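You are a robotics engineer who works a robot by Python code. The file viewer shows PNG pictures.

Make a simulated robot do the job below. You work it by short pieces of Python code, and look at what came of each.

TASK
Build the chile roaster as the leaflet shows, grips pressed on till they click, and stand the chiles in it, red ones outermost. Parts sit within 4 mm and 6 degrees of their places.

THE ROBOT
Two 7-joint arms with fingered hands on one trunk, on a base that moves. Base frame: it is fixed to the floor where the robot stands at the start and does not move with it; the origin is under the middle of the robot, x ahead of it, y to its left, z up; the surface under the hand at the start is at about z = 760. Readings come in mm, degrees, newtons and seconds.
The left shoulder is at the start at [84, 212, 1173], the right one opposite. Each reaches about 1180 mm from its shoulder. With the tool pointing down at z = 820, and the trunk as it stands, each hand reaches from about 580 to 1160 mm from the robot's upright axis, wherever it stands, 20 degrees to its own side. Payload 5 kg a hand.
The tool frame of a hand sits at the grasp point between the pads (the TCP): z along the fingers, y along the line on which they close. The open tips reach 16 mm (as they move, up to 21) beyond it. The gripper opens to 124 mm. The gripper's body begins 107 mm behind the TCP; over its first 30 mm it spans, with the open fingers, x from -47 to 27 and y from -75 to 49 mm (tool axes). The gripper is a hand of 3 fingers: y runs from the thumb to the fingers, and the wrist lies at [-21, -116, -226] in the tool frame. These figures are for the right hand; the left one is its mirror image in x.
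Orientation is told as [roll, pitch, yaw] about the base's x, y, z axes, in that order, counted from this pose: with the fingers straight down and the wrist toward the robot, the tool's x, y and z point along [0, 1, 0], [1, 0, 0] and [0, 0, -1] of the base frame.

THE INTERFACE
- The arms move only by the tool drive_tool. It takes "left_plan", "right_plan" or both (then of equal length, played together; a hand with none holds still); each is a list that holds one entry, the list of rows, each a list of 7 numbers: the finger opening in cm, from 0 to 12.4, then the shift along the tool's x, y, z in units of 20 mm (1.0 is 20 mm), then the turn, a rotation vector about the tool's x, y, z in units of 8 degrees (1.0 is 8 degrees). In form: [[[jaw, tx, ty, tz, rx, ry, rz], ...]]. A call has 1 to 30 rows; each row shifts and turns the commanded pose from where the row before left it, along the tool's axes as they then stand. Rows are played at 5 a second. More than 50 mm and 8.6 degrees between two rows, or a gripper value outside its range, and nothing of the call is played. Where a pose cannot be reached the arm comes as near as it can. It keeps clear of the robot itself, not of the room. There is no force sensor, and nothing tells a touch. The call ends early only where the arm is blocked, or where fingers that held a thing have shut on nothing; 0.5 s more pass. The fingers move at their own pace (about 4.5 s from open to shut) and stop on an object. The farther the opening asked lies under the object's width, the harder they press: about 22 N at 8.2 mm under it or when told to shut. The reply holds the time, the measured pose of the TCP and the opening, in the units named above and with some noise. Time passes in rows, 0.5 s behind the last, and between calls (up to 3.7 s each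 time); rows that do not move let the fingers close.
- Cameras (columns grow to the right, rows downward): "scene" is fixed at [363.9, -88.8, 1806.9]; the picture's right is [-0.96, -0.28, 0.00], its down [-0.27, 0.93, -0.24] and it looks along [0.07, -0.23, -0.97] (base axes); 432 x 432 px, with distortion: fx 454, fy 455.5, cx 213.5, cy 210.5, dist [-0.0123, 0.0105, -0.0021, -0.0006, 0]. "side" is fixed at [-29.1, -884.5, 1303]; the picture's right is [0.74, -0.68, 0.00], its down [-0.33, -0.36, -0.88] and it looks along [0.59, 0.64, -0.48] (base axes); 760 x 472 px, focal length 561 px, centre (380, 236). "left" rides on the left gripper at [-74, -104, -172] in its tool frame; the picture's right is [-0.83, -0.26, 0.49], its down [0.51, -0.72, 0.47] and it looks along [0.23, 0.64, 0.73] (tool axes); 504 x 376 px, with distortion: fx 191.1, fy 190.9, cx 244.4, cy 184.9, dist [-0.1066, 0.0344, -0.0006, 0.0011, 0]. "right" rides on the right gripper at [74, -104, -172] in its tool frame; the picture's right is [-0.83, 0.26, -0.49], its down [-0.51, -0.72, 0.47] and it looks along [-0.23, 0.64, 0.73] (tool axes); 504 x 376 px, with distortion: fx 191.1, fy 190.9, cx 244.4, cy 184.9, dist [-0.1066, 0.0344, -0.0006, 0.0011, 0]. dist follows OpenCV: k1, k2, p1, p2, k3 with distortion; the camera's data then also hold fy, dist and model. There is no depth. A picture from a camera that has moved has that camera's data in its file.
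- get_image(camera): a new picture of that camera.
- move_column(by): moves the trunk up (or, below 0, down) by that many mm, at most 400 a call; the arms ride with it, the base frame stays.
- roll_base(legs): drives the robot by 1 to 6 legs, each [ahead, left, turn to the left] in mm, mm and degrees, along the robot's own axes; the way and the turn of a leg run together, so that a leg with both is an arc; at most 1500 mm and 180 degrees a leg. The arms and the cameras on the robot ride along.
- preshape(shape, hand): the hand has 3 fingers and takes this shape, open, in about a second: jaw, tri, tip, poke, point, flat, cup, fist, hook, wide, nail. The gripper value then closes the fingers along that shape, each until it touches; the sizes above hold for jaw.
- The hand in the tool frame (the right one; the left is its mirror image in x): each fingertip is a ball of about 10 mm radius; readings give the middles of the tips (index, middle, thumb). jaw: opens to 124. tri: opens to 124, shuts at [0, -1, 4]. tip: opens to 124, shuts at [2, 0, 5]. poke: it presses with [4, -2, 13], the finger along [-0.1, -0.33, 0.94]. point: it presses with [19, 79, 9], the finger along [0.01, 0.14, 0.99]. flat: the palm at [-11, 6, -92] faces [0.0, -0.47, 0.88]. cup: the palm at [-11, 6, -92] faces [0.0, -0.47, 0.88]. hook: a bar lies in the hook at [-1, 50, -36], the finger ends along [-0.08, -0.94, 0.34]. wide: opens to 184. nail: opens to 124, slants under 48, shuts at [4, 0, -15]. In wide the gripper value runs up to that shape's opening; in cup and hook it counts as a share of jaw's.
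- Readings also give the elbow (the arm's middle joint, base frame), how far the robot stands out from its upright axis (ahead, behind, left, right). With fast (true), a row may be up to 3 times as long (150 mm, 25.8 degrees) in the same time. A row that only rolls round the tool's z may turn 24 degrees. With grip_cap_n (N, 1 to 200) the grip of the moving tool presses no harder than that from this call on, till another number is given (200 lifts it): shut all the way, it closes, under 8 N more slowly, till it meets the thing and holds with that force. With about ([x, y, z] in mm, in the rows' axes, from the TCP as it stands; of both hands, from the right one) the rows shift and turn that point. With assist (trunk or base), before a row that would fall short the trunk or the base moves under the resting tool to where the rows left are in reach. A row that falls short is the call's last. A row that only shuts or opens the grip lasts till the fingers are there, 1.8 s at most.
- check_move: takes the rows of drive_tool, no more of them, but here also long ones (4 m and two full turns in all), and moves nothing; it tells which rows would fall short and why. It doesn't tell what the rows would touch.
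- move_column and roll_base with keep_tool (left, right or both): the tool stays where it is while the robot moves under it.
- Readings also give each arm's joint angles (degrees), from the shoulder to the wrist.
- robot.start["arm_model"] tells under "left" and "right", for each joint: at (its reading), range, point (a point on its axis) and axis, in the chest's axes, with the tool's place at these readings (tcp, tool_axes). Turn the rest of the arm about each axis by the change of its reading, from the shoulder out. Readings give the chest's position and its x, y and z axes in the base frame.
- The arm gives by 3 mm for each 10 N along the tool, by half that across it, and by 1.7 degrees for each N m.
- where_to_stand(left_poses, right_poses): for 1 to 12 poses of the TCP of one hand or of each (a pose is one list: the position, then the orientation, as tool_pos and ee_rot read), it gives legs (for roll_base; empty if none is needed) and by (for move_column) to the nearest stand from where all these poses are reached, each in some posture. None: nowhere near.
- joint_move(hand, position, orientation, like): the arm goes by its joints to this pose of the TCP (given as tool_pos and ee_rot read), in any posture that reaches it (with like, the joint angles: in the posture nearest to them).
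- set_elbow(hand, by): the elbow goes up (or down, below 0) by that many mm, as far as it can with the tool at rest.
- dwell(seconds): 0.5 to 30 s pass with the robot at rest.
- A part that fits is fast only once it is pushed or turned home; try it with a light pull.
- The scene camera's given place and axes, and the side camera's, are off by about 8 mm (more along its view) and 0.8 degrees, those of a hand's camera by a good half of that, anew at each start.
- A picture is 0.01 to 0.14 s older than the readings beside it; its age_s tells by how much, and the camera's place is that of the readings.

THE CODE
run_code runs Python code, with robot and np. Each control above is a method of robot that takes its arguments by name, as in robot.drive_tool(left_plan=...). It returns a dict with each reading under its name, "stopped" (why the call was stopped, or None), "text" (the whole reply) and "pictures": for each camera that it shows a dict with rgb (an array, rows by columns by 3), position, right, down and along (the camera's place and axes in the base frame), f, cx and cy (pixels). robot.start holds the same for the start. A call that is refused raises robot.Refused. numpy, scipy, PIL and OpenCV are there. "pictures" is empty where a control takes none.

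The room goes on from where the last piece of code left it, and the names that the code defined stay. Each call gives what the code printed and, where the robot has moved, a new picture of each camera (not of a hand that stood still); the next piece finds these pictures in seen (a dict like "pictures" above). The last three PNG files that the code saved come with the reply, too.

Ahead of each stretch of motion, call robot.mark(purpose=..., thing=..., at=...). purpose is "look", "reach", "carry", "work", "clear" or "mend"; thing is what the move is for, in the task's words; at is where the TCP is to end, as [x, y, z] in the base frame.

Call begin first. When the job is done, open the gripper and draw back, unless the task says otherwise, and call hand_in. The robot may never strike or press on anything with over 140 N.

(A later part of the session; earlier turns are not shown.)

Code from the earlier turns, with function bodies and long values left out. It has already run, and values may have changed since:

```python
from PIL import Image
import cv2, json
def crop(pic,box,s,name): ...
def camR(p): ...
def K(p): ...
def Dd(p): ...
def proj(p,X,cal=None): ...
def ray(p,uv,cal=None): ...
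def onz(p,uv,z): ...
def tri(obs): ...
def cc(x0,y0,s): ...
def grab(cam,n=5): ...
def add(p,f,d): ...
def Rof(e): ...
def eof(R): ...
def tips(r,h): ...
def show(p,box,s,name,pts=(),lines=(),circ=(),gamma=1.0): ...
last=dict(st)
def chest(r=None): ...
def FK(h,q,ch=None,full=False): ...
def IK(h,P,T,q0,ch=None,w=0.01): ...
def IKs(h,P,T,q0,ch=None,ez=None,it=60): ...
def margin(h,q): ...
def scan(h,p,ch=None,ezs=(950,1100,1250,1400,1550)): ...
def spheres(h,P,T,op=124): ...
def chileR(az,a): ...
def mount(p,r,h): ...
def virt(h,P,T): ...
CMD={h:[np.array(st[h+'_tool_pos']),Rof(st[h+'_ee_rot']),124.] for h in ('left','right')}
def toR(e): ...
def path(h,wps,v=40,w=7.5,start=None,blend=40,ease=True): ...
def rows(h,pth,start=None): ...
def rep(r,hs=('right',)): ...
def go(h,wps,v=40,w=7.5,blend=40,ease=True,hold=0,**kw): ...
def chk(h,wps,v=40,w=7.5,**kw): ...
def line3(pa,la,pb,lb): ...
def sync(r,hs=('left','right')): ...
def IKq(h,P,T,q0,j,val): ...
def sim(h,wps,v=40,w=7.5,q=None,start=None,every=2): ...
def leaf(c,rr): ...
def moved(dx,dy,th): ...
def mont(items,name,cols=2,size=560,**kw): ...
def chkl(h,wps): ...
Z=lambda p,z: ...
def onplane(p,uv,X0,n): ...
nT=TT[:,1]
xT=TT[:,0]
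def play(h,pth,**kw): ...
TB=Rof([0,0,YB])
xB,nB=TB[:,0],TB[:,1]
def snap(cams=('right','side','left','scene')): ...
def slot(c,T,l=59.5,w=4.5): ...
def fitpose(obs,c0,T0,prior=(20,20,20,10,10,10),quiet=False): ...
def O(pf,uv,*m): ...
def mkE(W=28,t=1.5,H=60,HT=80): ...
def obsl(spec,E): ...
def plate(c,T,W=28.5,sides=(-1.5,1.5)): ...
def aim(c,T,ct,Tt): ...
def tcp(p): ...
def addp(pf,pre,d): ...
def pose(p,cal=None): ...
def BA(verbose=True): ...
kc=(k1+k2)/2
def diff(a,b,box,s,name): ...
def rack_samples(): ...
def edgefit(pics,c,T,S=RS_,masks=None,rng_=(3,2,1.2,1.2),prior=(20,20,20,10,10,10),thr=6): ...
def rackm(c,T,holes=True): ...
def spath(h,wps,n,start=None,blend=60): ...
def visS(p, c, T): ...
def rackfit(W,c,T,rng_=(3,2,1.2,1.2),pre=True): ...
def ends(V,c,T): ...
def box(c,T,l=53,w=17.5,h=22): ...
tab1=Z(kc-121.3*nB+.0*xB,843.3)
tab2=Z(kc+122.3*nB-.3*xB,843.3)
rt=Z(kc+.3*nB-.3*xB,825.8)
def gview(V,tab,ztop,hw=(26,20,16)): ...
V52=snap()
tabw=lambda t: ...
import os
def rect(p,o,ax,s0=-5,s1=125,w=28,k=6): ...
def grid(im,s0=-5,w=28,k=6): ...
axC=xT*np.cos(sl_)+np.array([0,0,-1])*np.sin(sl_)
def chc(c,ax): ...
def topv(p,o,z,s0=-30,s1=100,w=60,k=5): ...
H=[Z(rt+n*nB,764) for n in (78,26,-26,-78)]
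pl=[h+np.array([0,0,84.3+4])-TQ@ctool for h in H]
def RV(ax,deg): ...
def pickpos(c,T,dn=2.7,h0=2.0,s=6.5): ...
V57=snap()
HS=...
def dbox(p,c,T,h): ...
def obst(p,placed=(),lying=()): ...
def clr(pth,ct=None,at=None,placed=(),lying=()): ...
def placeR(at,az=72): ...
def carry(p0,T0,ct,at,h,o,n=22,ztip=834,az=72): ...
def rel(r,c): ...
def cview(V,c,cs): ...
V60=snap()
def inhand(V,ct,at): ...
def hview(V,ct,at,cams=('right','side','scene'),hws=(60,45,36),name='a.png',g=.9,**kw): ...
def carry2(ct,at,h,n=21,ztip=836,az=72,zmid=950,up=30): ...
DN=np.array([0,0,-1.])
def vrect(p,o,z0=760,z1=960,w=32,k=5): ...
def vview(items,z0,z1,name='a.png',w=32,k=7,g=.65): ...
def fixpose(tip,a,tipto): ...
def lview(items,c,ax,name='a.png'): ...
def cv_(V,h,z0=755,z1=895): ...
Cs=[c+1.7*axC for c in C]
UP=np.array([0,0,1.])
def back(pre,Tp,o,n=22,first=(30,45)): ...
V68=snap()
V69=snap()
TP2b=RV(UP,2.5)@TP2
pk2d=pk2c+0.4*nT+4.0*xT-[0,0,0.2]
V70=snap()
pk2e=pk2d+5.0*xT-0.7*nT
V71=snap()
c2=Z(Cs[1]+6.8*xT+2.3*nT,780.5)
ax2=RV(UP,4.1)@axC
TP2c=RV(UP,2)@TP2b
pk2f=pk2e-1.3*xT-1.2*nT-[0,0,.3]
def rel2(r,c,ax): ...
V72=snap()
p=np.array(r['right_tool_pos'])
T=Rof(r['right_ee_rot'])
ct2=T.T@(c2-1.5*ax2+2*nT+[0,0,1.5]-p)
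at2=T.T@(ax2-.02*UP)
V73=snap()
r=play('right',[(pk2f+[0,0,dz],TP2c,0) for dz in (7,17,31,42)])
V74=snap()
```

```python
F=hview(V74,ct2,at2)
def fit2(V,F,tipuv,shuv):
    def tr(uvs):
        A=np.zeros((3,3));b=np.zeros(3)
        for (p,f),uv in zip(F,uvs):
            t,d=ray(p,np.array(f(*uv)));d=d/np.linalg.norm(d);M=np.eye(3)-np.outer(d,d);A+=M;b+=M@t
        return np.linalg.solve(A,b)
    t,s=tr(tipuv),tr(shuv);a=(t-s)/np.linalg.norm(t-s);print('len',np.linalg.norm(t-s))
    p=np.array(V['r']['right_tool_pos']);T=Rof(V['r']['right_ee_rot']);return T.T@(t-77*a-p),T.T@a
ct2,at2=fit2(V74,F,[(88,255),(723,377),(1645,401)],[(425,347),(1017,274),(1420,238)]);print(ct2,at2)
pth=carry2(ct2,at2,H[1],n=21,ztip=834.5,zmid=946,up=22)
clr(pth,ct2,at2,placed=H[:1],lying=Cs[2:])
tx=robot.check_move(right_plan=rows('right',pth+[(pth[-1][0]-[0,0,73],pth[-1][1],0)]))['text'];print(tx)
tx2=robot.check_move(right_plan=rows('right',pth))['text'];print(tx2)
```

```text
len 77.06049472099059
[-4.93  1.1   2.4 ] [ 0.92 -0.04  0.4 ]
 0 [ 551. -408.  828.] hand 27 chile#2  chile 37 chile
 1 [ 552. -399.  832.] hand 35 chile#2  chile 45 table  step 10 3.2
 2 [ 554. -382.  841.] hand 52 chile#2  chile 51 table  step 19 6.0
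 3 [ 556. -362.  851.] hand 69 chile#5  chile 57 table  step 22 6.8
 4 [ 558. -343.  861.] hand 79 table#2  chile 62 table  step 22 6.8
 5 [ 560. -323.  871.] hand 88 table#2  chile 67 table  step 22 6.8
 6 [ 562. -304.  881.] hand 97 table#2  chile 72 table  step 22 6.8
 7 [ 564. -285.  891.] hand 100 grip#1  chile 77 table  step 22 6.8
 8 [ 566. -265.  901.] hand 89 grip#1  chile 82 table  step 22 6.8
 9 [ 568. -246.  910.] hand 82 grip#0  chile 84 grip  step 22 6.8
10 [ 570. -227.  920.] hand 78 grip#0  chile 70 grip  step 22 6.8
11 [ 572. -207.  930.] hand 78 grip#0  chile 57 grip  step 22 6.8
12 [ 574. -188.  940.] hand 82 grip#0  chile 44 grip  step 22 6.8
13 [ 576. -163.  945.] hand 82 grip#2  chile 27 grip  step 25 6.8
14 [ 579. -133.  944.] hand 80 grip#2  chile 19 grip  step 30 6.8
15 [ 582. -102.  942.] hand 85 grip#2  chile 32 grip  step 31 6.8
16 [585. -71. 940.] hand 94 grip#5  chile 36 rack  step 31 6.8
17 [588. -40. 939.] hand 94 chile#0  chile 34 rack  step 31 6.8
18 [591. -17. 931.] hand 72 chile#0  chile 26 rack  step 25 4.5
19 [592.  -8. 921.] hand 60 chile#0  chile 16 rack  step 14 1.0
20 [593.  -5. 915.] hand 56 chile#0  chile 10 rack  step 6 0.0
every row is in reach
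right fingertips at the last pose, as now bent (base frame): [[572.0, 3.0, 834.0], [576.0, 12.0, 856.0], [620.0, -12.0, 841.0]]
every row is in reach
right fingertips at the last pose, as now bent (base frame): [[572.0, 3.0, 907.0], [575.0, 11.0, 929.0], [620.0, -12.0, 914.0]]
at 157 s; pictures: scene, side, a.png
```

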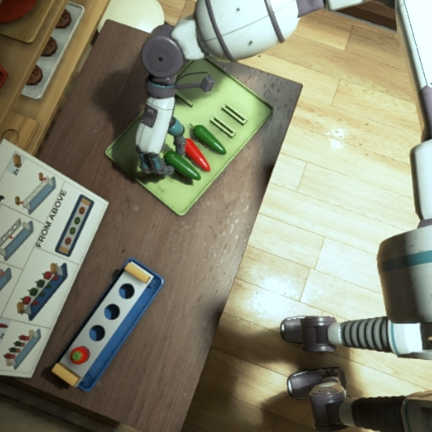

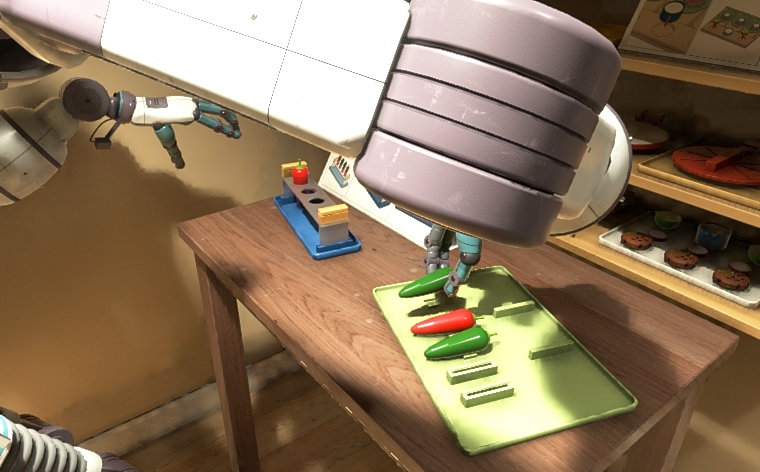

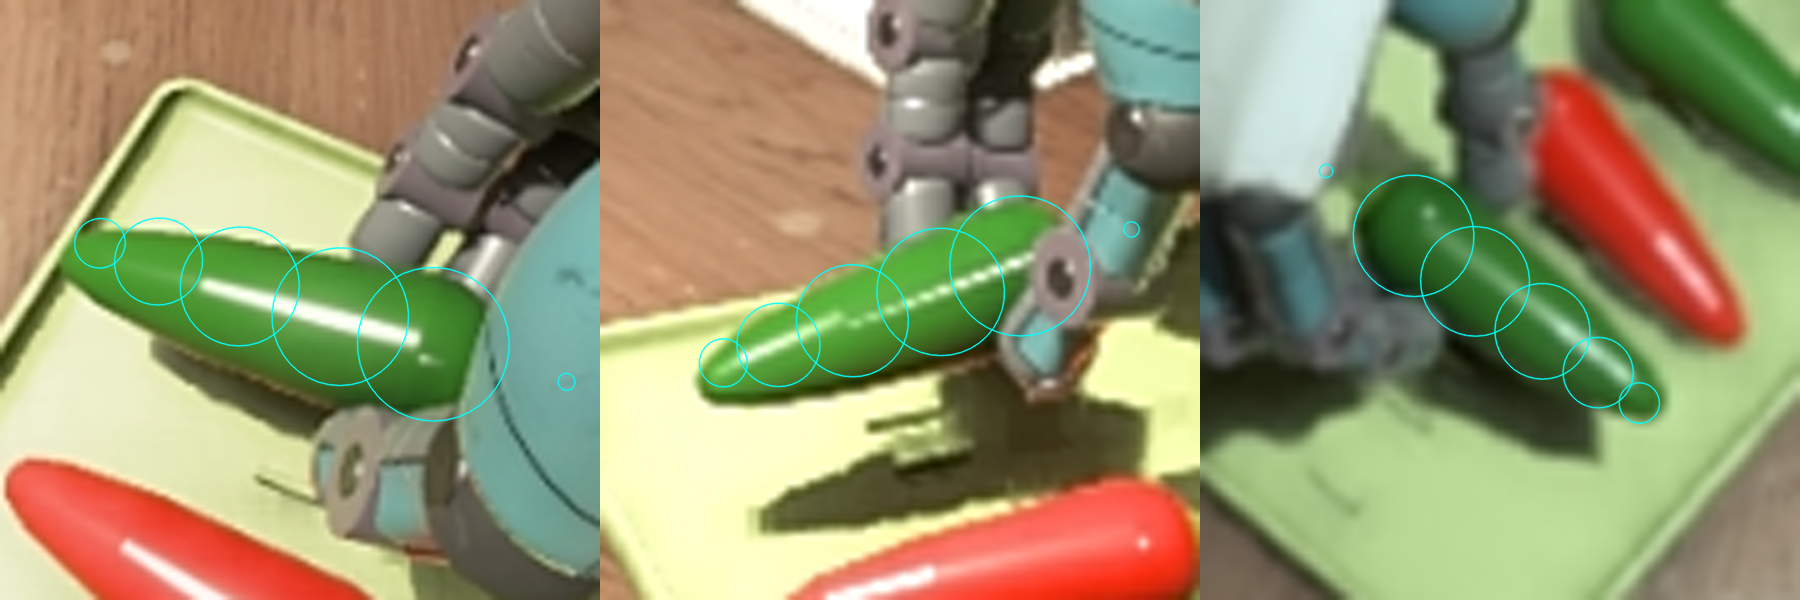

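```python
r=play('right',pth)
V75=snap();cv_(V75,H[1],815,955)
```

```text
t 161.7 stopped: None chest [-3.9, -57.8, 1293.5]
right [592.9, -6.4, 917.7] [-66.8, -2.2, 161.2] open 27.6 q [36.5, 46.9, -19.1, 105.6, 117.3, -69.9, -146.4] elb [316.6, -528.4, 968.9] tips [[8.5, 22.8, 4.6], [-15.7, 23.2, 5.6], [-0.3, -25.4, 3.5]] | err [-0.27 -1.1   2.51]
left right of picture = 0.27 xB -0.96 nB
right right of picture = -0.89 xB +0.45 nB
at 162 s; pictures: scene, right, side, a.png
```

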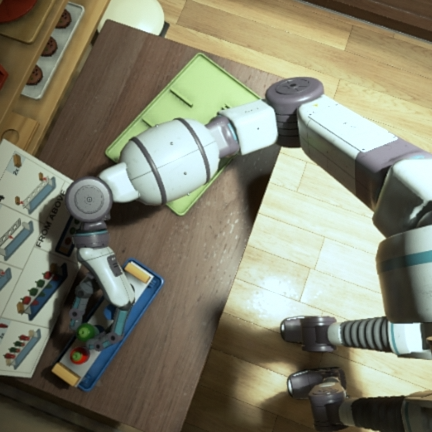

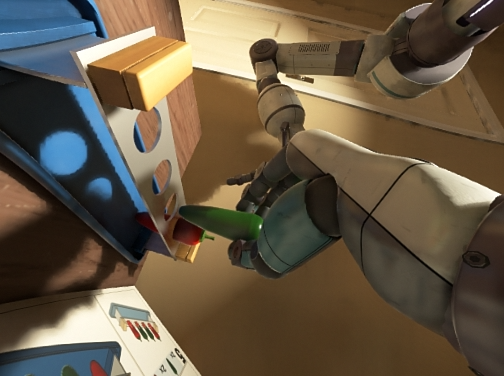

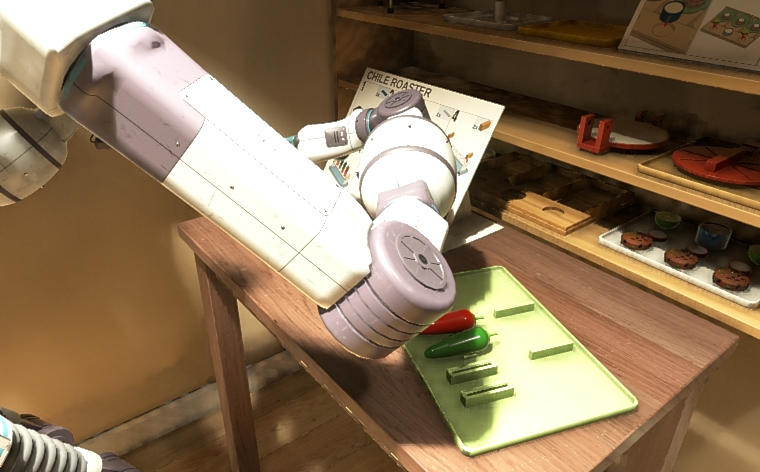

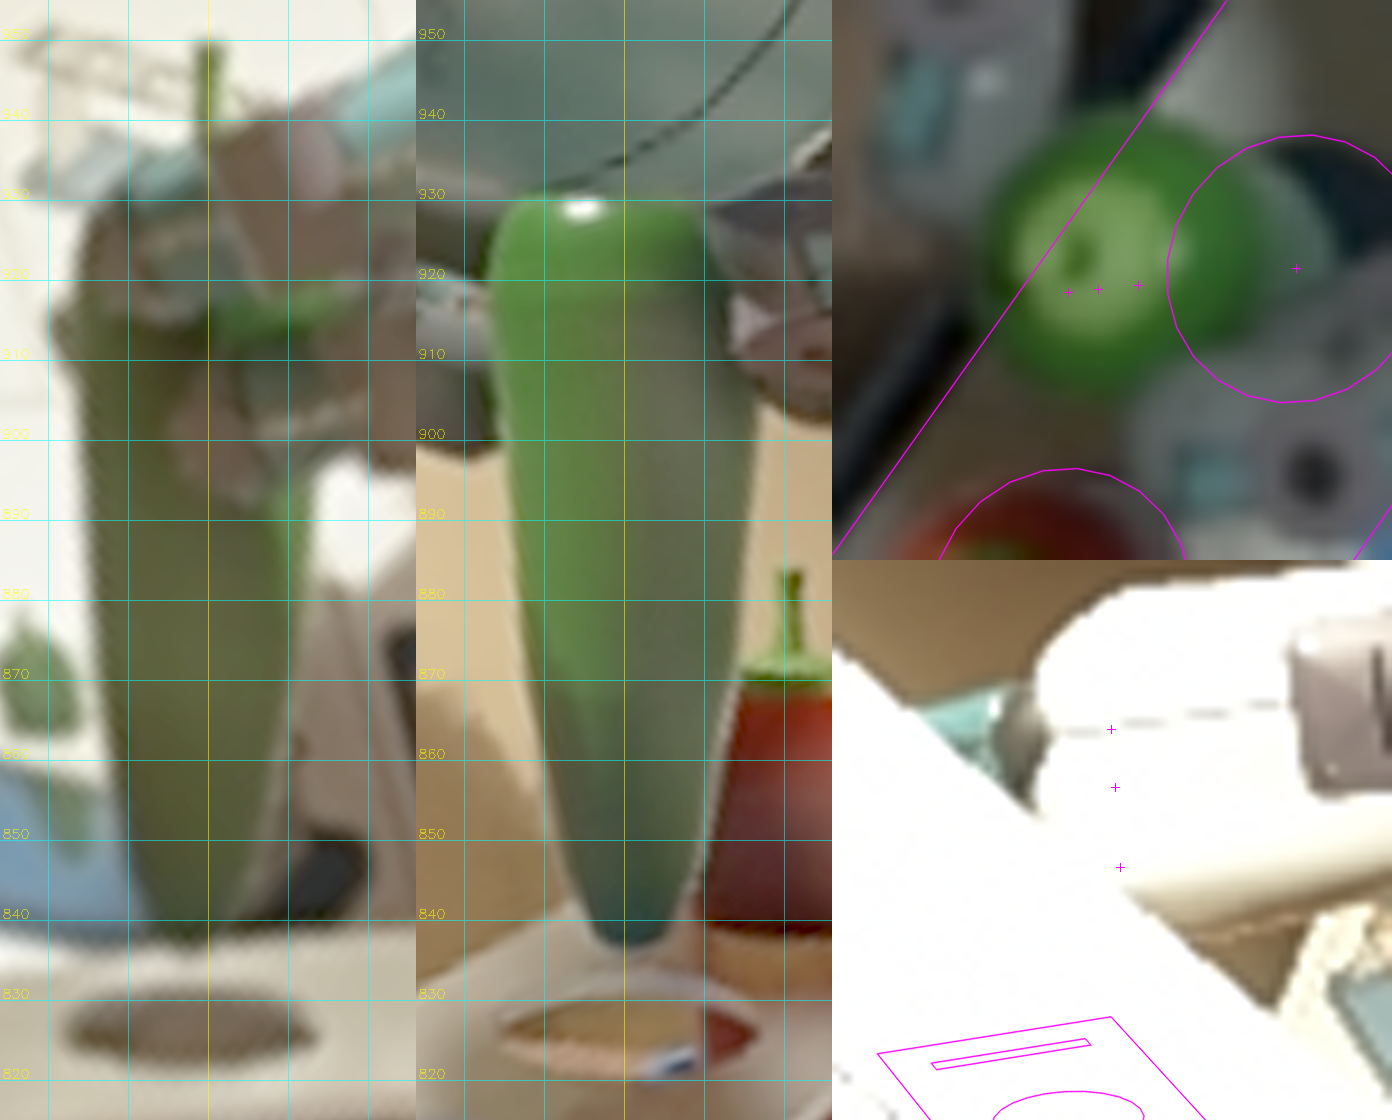

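```python
def lower(h,dx,dn,ztip,ax_,an_,zto=763.8,**kw):
    a=DN+np.tan(np.radians(ax_))*xB+np.tan(np.radians(an_))*nB
    pe,Te=fixpose(Z(h+dx*xB+dn*nB,ztip),a,Z(h,zto));D=ztip-zto
    pth=[(pe+[0,0,D*u],Te,0) for u in (.9,.7,.48,.28,.12,.03,0)]
    clr(pth,**kw);return pth
pth=lower(H[1],-.4,0,836,.2,1.2,placed=H[:1],lying=Cs[2:])
p,t,_=pth[-1];print([(j,k,round(v-rr)) for j,(c,rr) in enumerate(HS) for k,v in obst(p+t@np.array(c),H[:1]).items() if v-rr<25])
r=play('right',pth)
V76=snap();cv_(V76,H[1])
```

```text
0 [593.  -4. 908.] hand 52 chile#0
 1 [593.  -4. 894.] hand 44 chile#0  step 14 0.0
 2 [593.  -4. 878.] hand 34 rack#0  step 16 0.0
 3 [593.  -4. 863.] hand 19 rack#0  step 14 0.0
 4 [593.  -4. 852.] hand 8 rack#0  step 12 0.0
 5 [593.  -4. 845.] hand 1 rack#0  step 6 0.0
 6 [593.  -4. 843.] hand -1 rack#0  step 2 0.0
[(0, 'rack', -1), (1, 'rack', 22), (2, 'rack', 6), (3, 'rack', 9), (5, 'rack', 13), (6, 'rack', 23), (10, 'grip', 22)]
t 163.6 stopped: None chest [-4.4, -58.0, 1293.9]
right [594.1, -4.5, 847.2] [-65.7, -1.9, 161.1] open 27.4 q [34.8, 44.2, -21.5, 100.1, 114.9, -70.2, -152.2] elb [304.2, -513.8, 948.1] tips [[8.5, 22.8, 4.6], [-15.7, 23.2, 5.6], [-1.2, -27.1, 3.8]] | err [ 1.06 -0.99  4.14]
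left right of picture = 0.27 xB -0.96 nB
right right of picture = -0.89 xB +0.45 nB
at 164 s; pictures: scene, right, side, a.png
```

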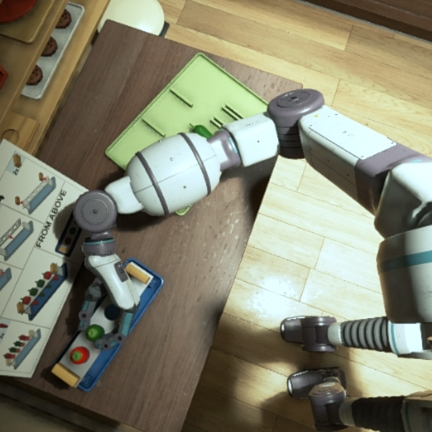

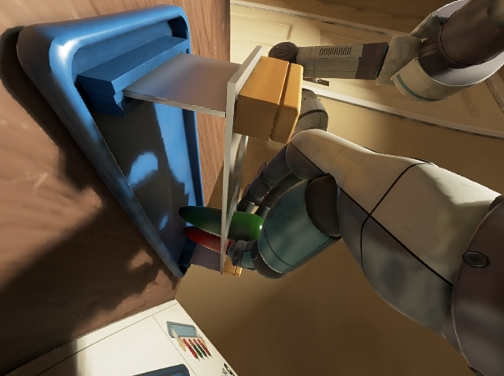

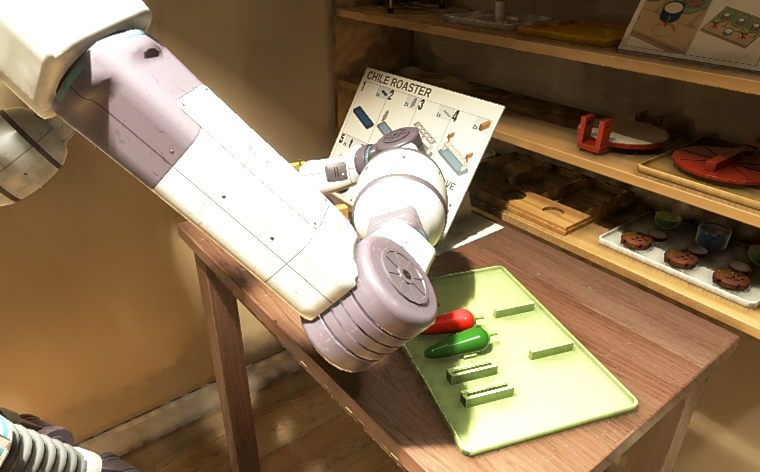

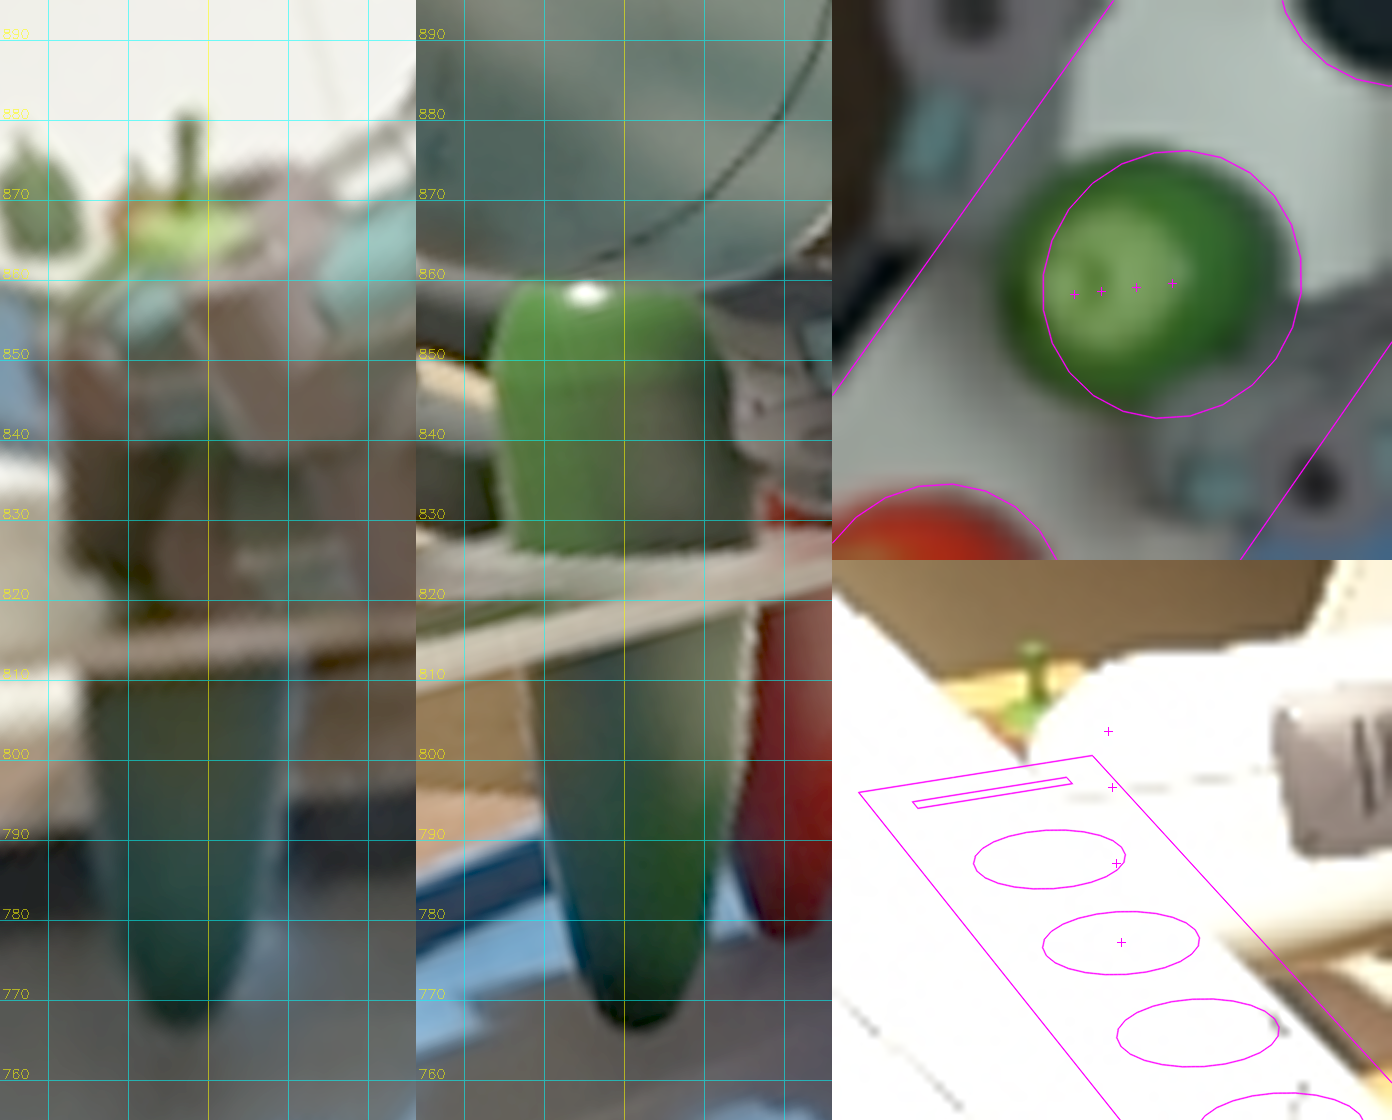

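```python
P,T,_=CMD['right']
P2=P-[0,0,2.2]+.5*xB
r=play('right',[(P2,T,0)])
V77=snap();cv_(V77,H[1])
```

```text
t 164.0 stopped: None chest [-5.2, -58.1, 1294.0]
right [592.0, -3.3, 846.5] [-66.0, -2.0, 161.2] open 27.4 q [34.8, 44.1, -21.5, 99.9, 114.9, -70.3, -152.4] elb [301.1, -513.9, 947.6] tips [[7.2, 22.5, 4.8], [-15.7, 22.2, 4.6], [-1.0, -26.6, 4.2]] | err [-0.56  0.06  5.64]
left right of picture = 0.27 xB -0.96 nB
right right of picture = -0.89 xB +0.46 nB
at 164 s; pictures: scene, side, a.png
```

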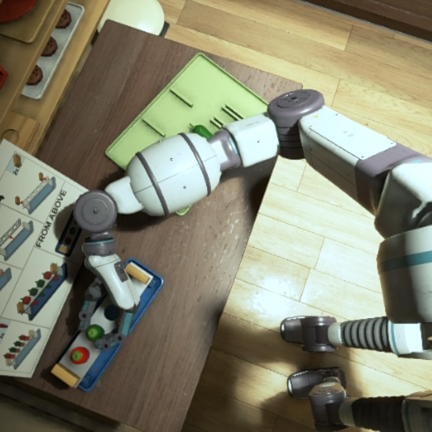

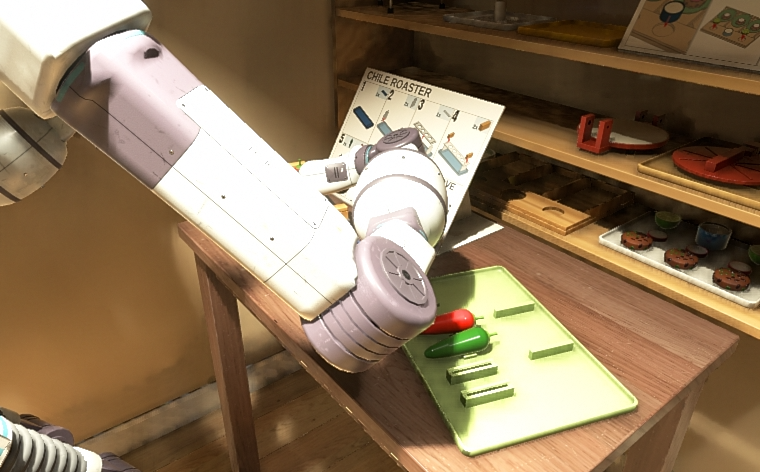

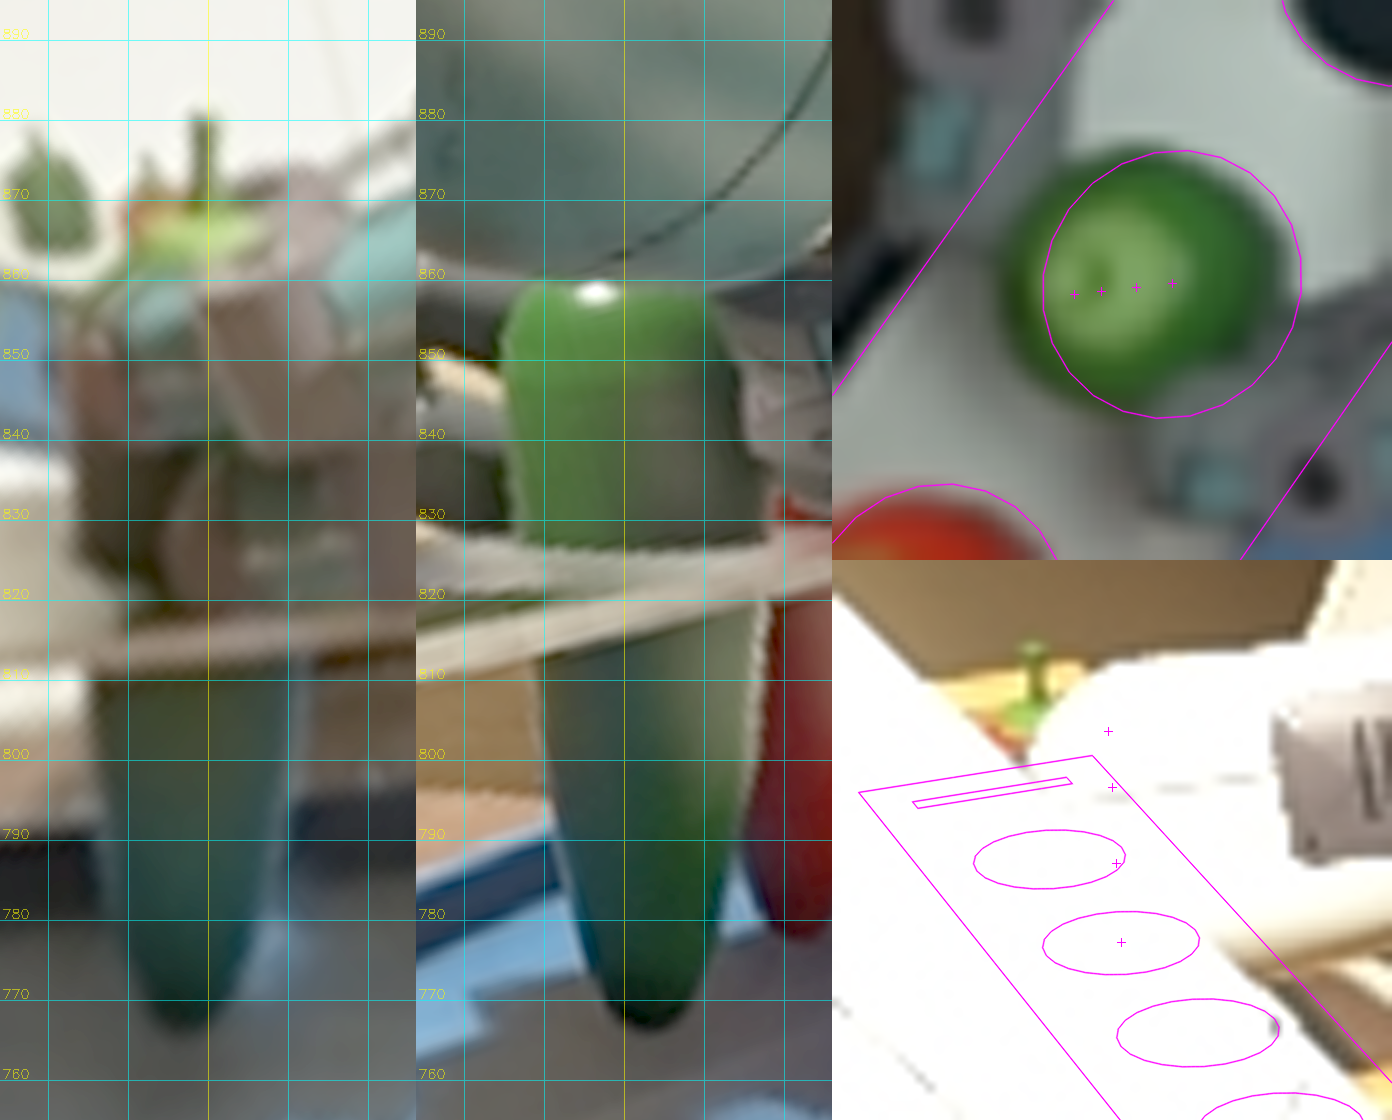

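```python
ti=tips(last,'right')[0]
a=DN+np.tan(np.radians(-1.5))*xB+np.tan(np.radians(0.3))*nB
P3,T3=fixpose(ti,a,ti+[0,0,2.6])
r=play('right',[(P3,T3,0)])
robot.mark(purpose='clear',thing='first green chile',at=[float(x) for x in P3-30*nB+[0,0,45]])
r=play('right',[(P3,T3,42)])
V78=snap();cv_(V78,H[1])
```

```text
t 164.6 stopped: None chest [-4.0, -57.7, 1292.8]
right [592.0, -3.7, 846.3] [-65.1, -3.5, 161.0] open 27.0 q [35.1, 44.1, -21.6, 99.5, 115.5, -70.8, -151.2] elb [304.7, -515.5, 948.9] tips [[7.2, 22.5, 4.8], [-15.7, 22.2, 4.6], [-1.0, -26.6, 4.2]] | err [-0.61 -0.34  3.44]
t 166.4 stopped: None chest [-4.0, -57.6, 1292.8]
right [592.9, -3.6, 843.9] [-65.2, -3.3, 161.0] open 42.9 q [35.0, 44.0, -21.6, 99.5, 115.5, -70.8, -151.3] elb [302.1, -514.8, 947.5] tips [[9.7, 34.2, 4.2], [-15.9, 30.3, 4.8], [-0.4, -31.3, 4.0]] | err [ 0.29 -0.24  1.04]
left right of picture = 0.27 xB -0.96 nB
right right of picture = -0.89 xB +0.45 nB
at 166 s; pictures: scene, right, side, a.png
```

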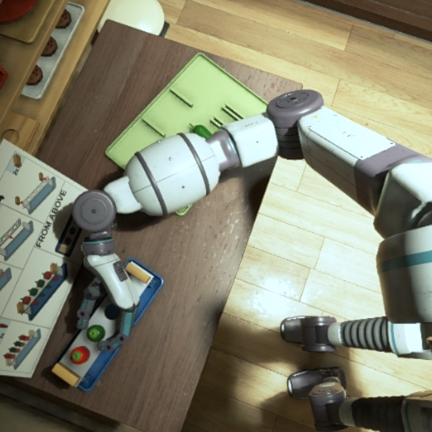

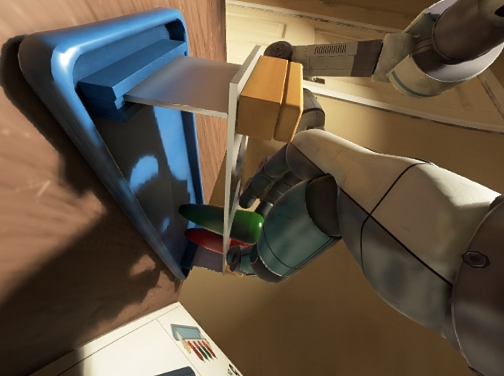

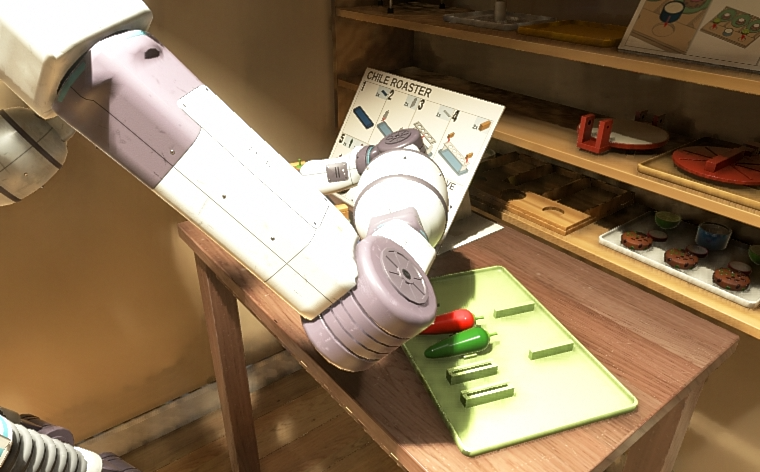

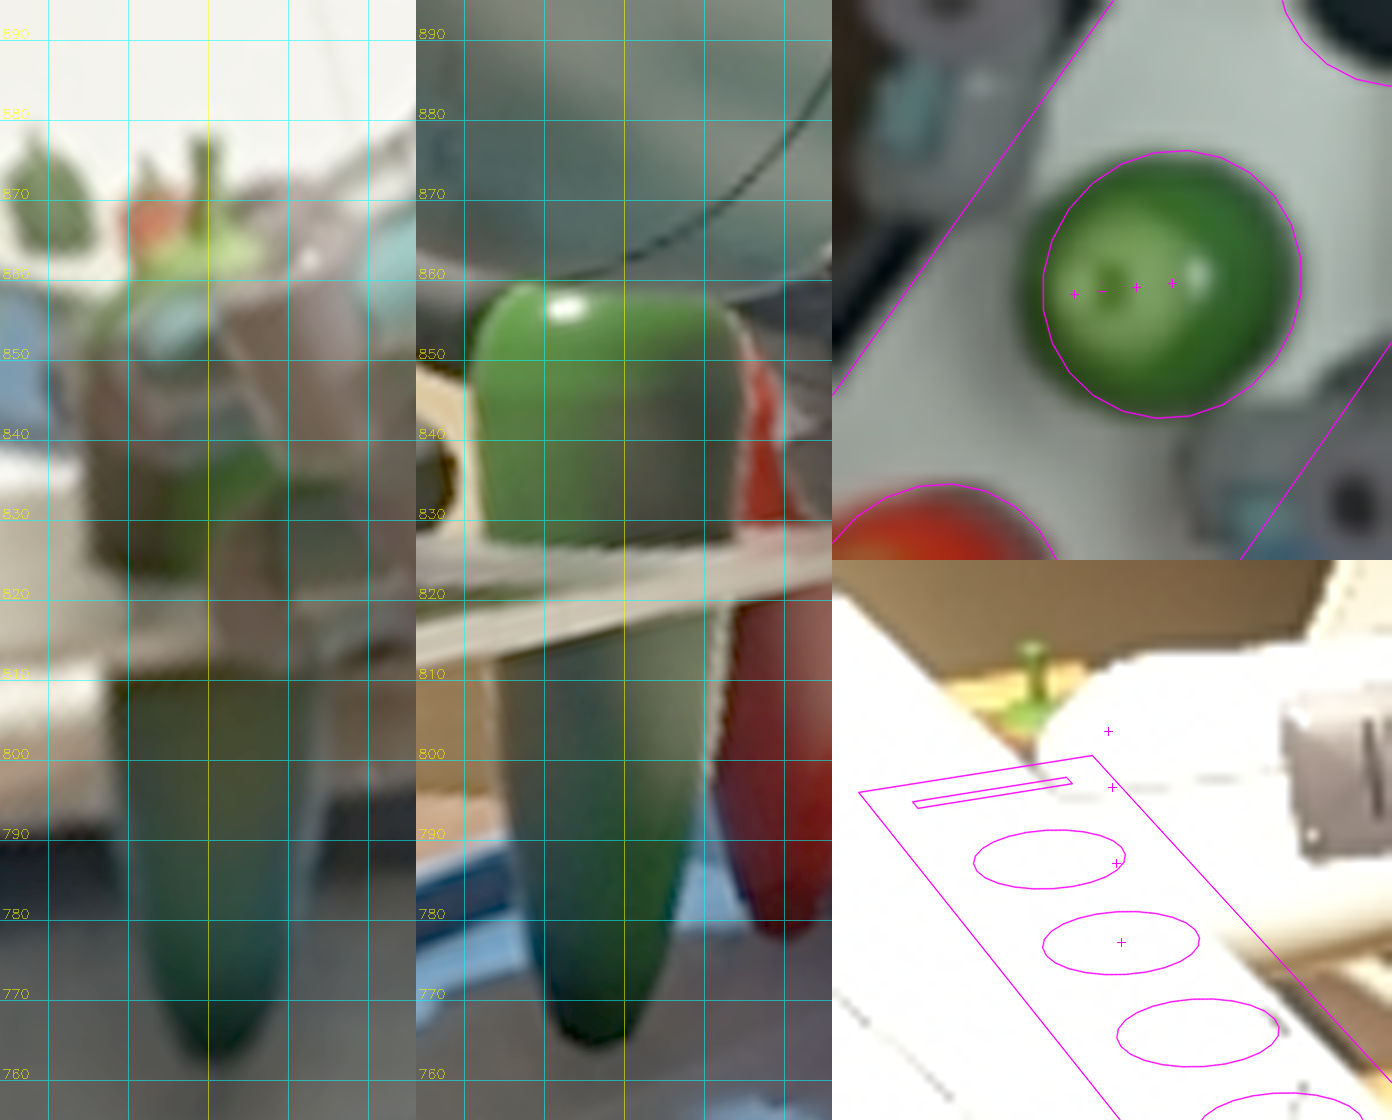

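```python
def shiftpx(A,B,c,hw):
    uv=proj(A,c)[0] if len(c)==3 else c;x,y=int(round(uv[0])),int(round(uv[1]))
    g=lambda P:cv2.cvtColor(P['rgb'],cv2.COLOR_RGB2GRAY).astype(np.float32)
    a=g(A)[y-hw:y+hw,x-hw:x+hw];b=g(B)
    W=np.array([[1,0,x-hw],[0,1,y-hw]],np.float32)
    try: cc_,W=cv2.findTransformECC(a,b,W,cv2.MOTION_TRANSLATION,(3,100,1e-5),None,1)
    except Exception as e: return None
    return np.round([W[0,2]-x+hw,W[1,2]-y+hw,cc_],2)
for nm,c in (('far grip',Z(tab2+5*nB,849)),('near grip',Z(tab1+18*xB-4*nB,849)),('base far',Z(kc+140*nB+45*xB,773)),('base near',Z(kc-140*nB+45*xB,773)),('red',Z(H[0],863))):
    print(nm,[shiftpx(V68['scene'],V['scene'],c,7) for V in (V57,V74,V76,V77,V78)])
Image.fromarray(np.hstack([show(V['right'],(60,20,310,290),3.4,None,gamma=.7) for V in (V76,V78)])).save('a.png')
mont([(V[c],p,h,.7) for V in (V68,V78) for c,p,h in (('scene',Z(H[0],840),36),('scene',Z(tab1,840),22))],'b.png',2,600,lines=rackm(rt,TB))
```

```text
far grip [array([1.47, 0.95, 1.  ]), array([-0.07, -0.05,  1.  ]), array([-1.18,  0.01,  1.  ]), array([-1.74,  0.13,  1.  ]), array([0.27, 0.12, 1.  ])]
near grip [array([ 0.06, -0.01,  1.  ]), array([ 0.  , -0.01,  1.  ]), array([-0.25,  0.29,  0.98]), array([-0.41,  0.49,  0.98]), array([ 0.02, -0.09,  0.99])]
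base far [array([0.02, 0.02, 1.  ]), array([ 0.  , -0.01,  1.  ]), array([ 0.01, -0.02,  1.  ]), array([0.01, 0.03, 1.  ]), array([ 0.01, -0.01,  1.  ])]
base near [array([-0.  , -0.02,  1.  ]), array([-0.,  0.,  1.]), array([ 0.01, -0.03,  1.  ]), array([ 0.01, -0.01,  1.  ]), array([ 0.  , -0.03,  1.  ])]
red [None, array([-0., -0.,  1.]), array([-0.13,  0.  ,  0.99]), array([-0.12,  0.01,  0.99]), array([-0.07,  0.08,  0.99])]
at 166 s; pictures: a.png, b.png
```

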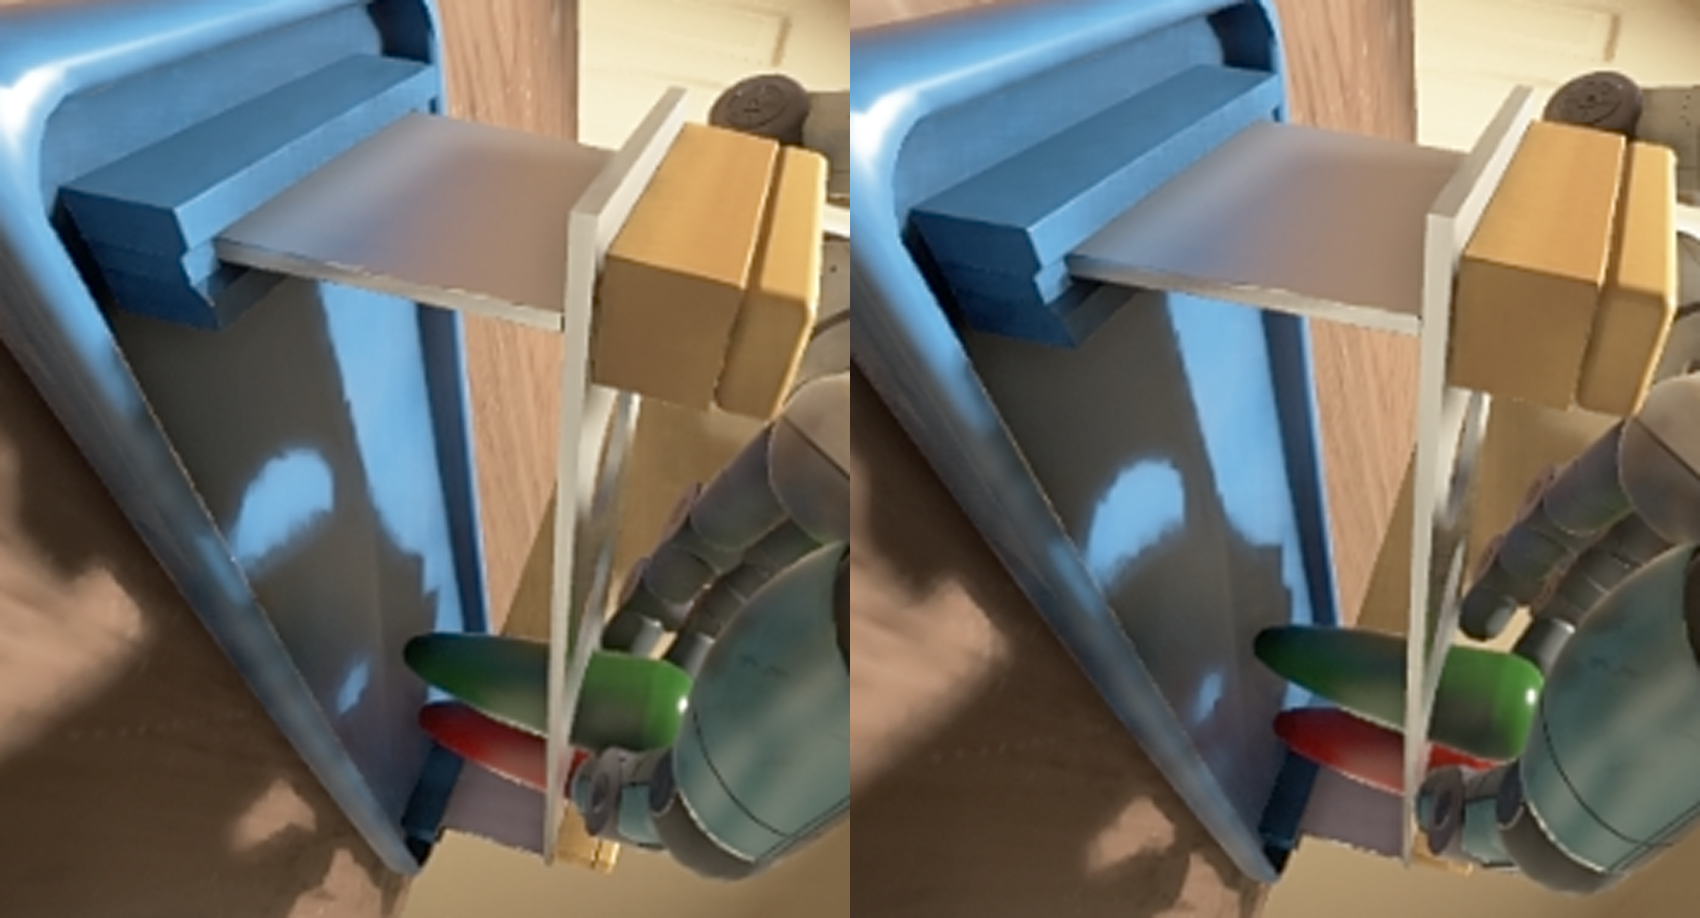

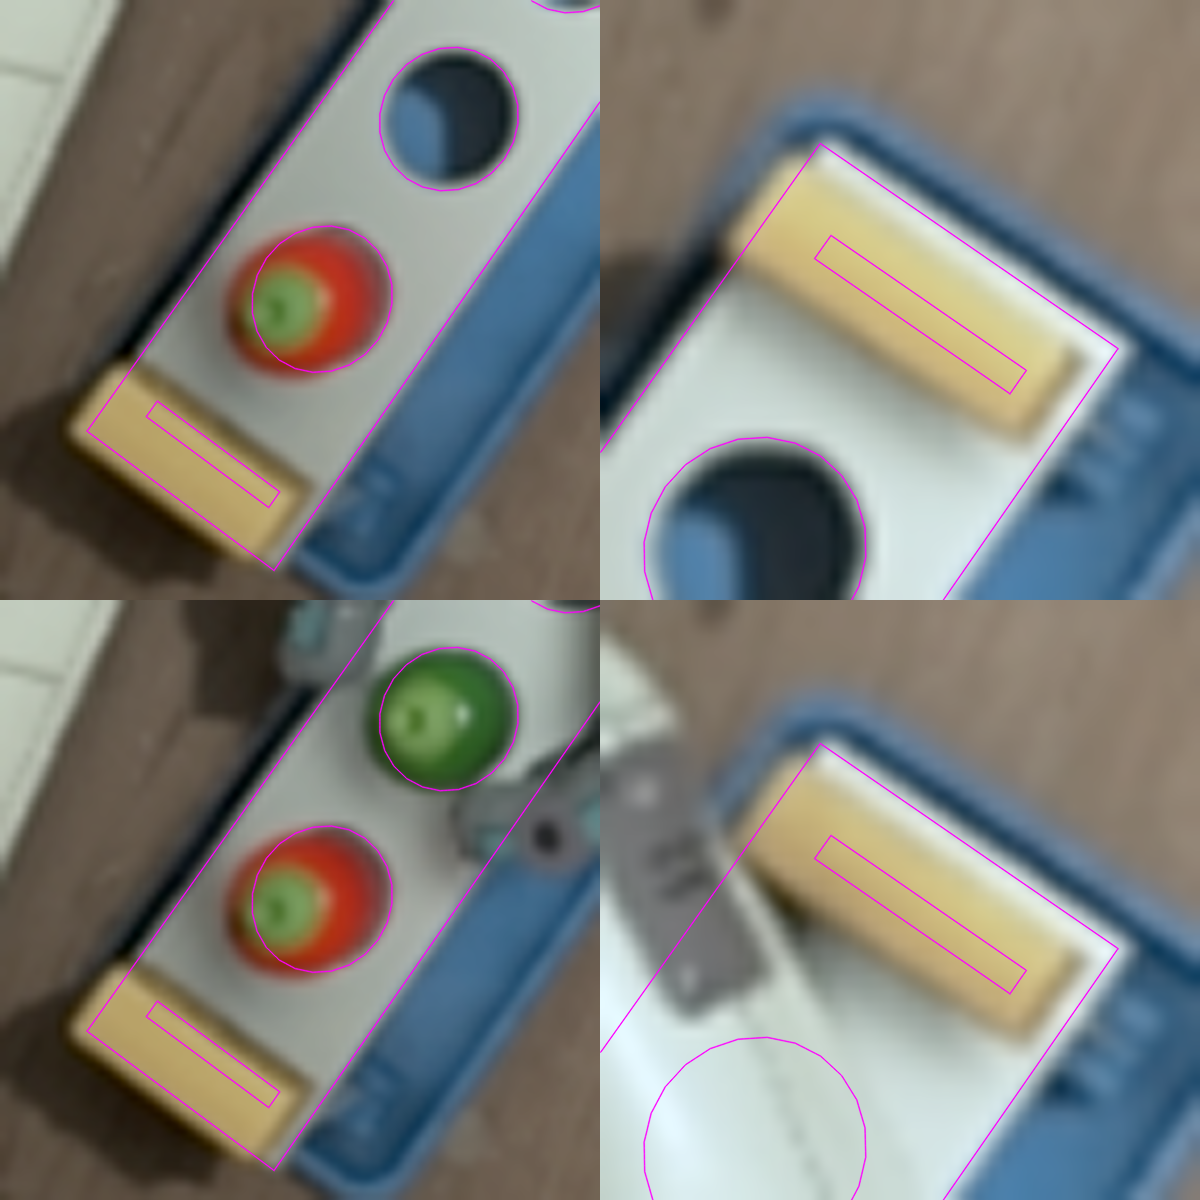

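```python
def topv(p,o,z,s0=-50,s1=100,w=70,k=5):
    S,W=np.meshgrid(np.arange(s0,s1,1/k),np.arange(-w,w,1/k))
    X=Z(o,z)+S[...,None]*axC-W[...,None]*nT
    uv=proj(p,X.reshape(-1,3)).reshape(*S.shape,2).astype(np.float32)
    im=cv2.remap(p['rgb'],uv[...,0],uv[...,1],cv2.INTER_CUBIC);o=im.copy()
    for y in range(-60,61,10): cv2.line(im,(0,int((y+w)*k)),(im.shape[1],int((y+w)*k)),(0,0,255) if y else (255,0,255),1);cv2.putText(im,str(-y),(2,int((y+w)*k)-2),0,.4,(0,0,0),1)
    for s in range(-40,100,10): cv2.line(im,(int((s-s0)*k),0),(int((s-s0)*k),im.shape[0]),(0,0,255) if s else (255,0,255),1)
    return cv2.addWeighted(im,.6,o,.4,0)
o=Cs[3]+20*nT
Image.fromarray(np.hstack([topv(V74['right'],o,781.5),topv(V74['scene'],o,781.5)])).save('a.png')
lview([V74['right'],V74['side'],V74['scene']],Cs[2],axC,'b.png')
lview([V74['right'],V74['side'],V74['scene']],Cs[3],axC,'c.png')
Image.fromarray(np.hstack([np.array(Image.open('b.png')),np.array(Image.open('c.png'))])).save('b.png');os.remove('c.png')
for nm,c in (('tray corner a',np.array([181,211])),('tray corner b',np.array([268,108])),('tray corner c',np.array([108,153]))):
    print(nm,[shiftpx(V52['scene'],V['scene'],c,8) for V in (V60,V68,V69,V70,V72,V73,V74)])
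```

```text
right down in picture = -0.98 nT -0.19 up
side down in picture = -0.66 nT -0.75 up
scene down in picture = -0.97 nT +0.25 up
right down in picture = -1.00 nT +0.02 up
side down in picture = -0.69 nT -0.72 up
scene down in picture = -0.96 nT +0.29 up
tray corner a [array([-0.06, -0.08,  0.98]), array([-0.07, -0.08,  0.98]), array([ 0.03, -0.06,  0.97]), array([ 0.32, -0.14,  0.96]), array([ 0.48, -0.34,  0.96]), array([ 0.79, -0.72,  0.96]), array([ 0.86, -0.7 ,  0.96])]
tray corner b [None, array([-13.46,  -5.43,   0.71]), None, None, None, None, array([-14.76, -12.42,   0.85])]
tray corner c [None, None, array([0.04, 0.05, 1.  ]), array([ 0.31, -0.05,  1.  ]), array([ 0.46, -0.19,  0.99]), array([ 0.76, -0.5 ,  1.  ]), array([-3.23, -2.3 ,  0.65])]
at 166 s; pictures: a.png, b.png
```

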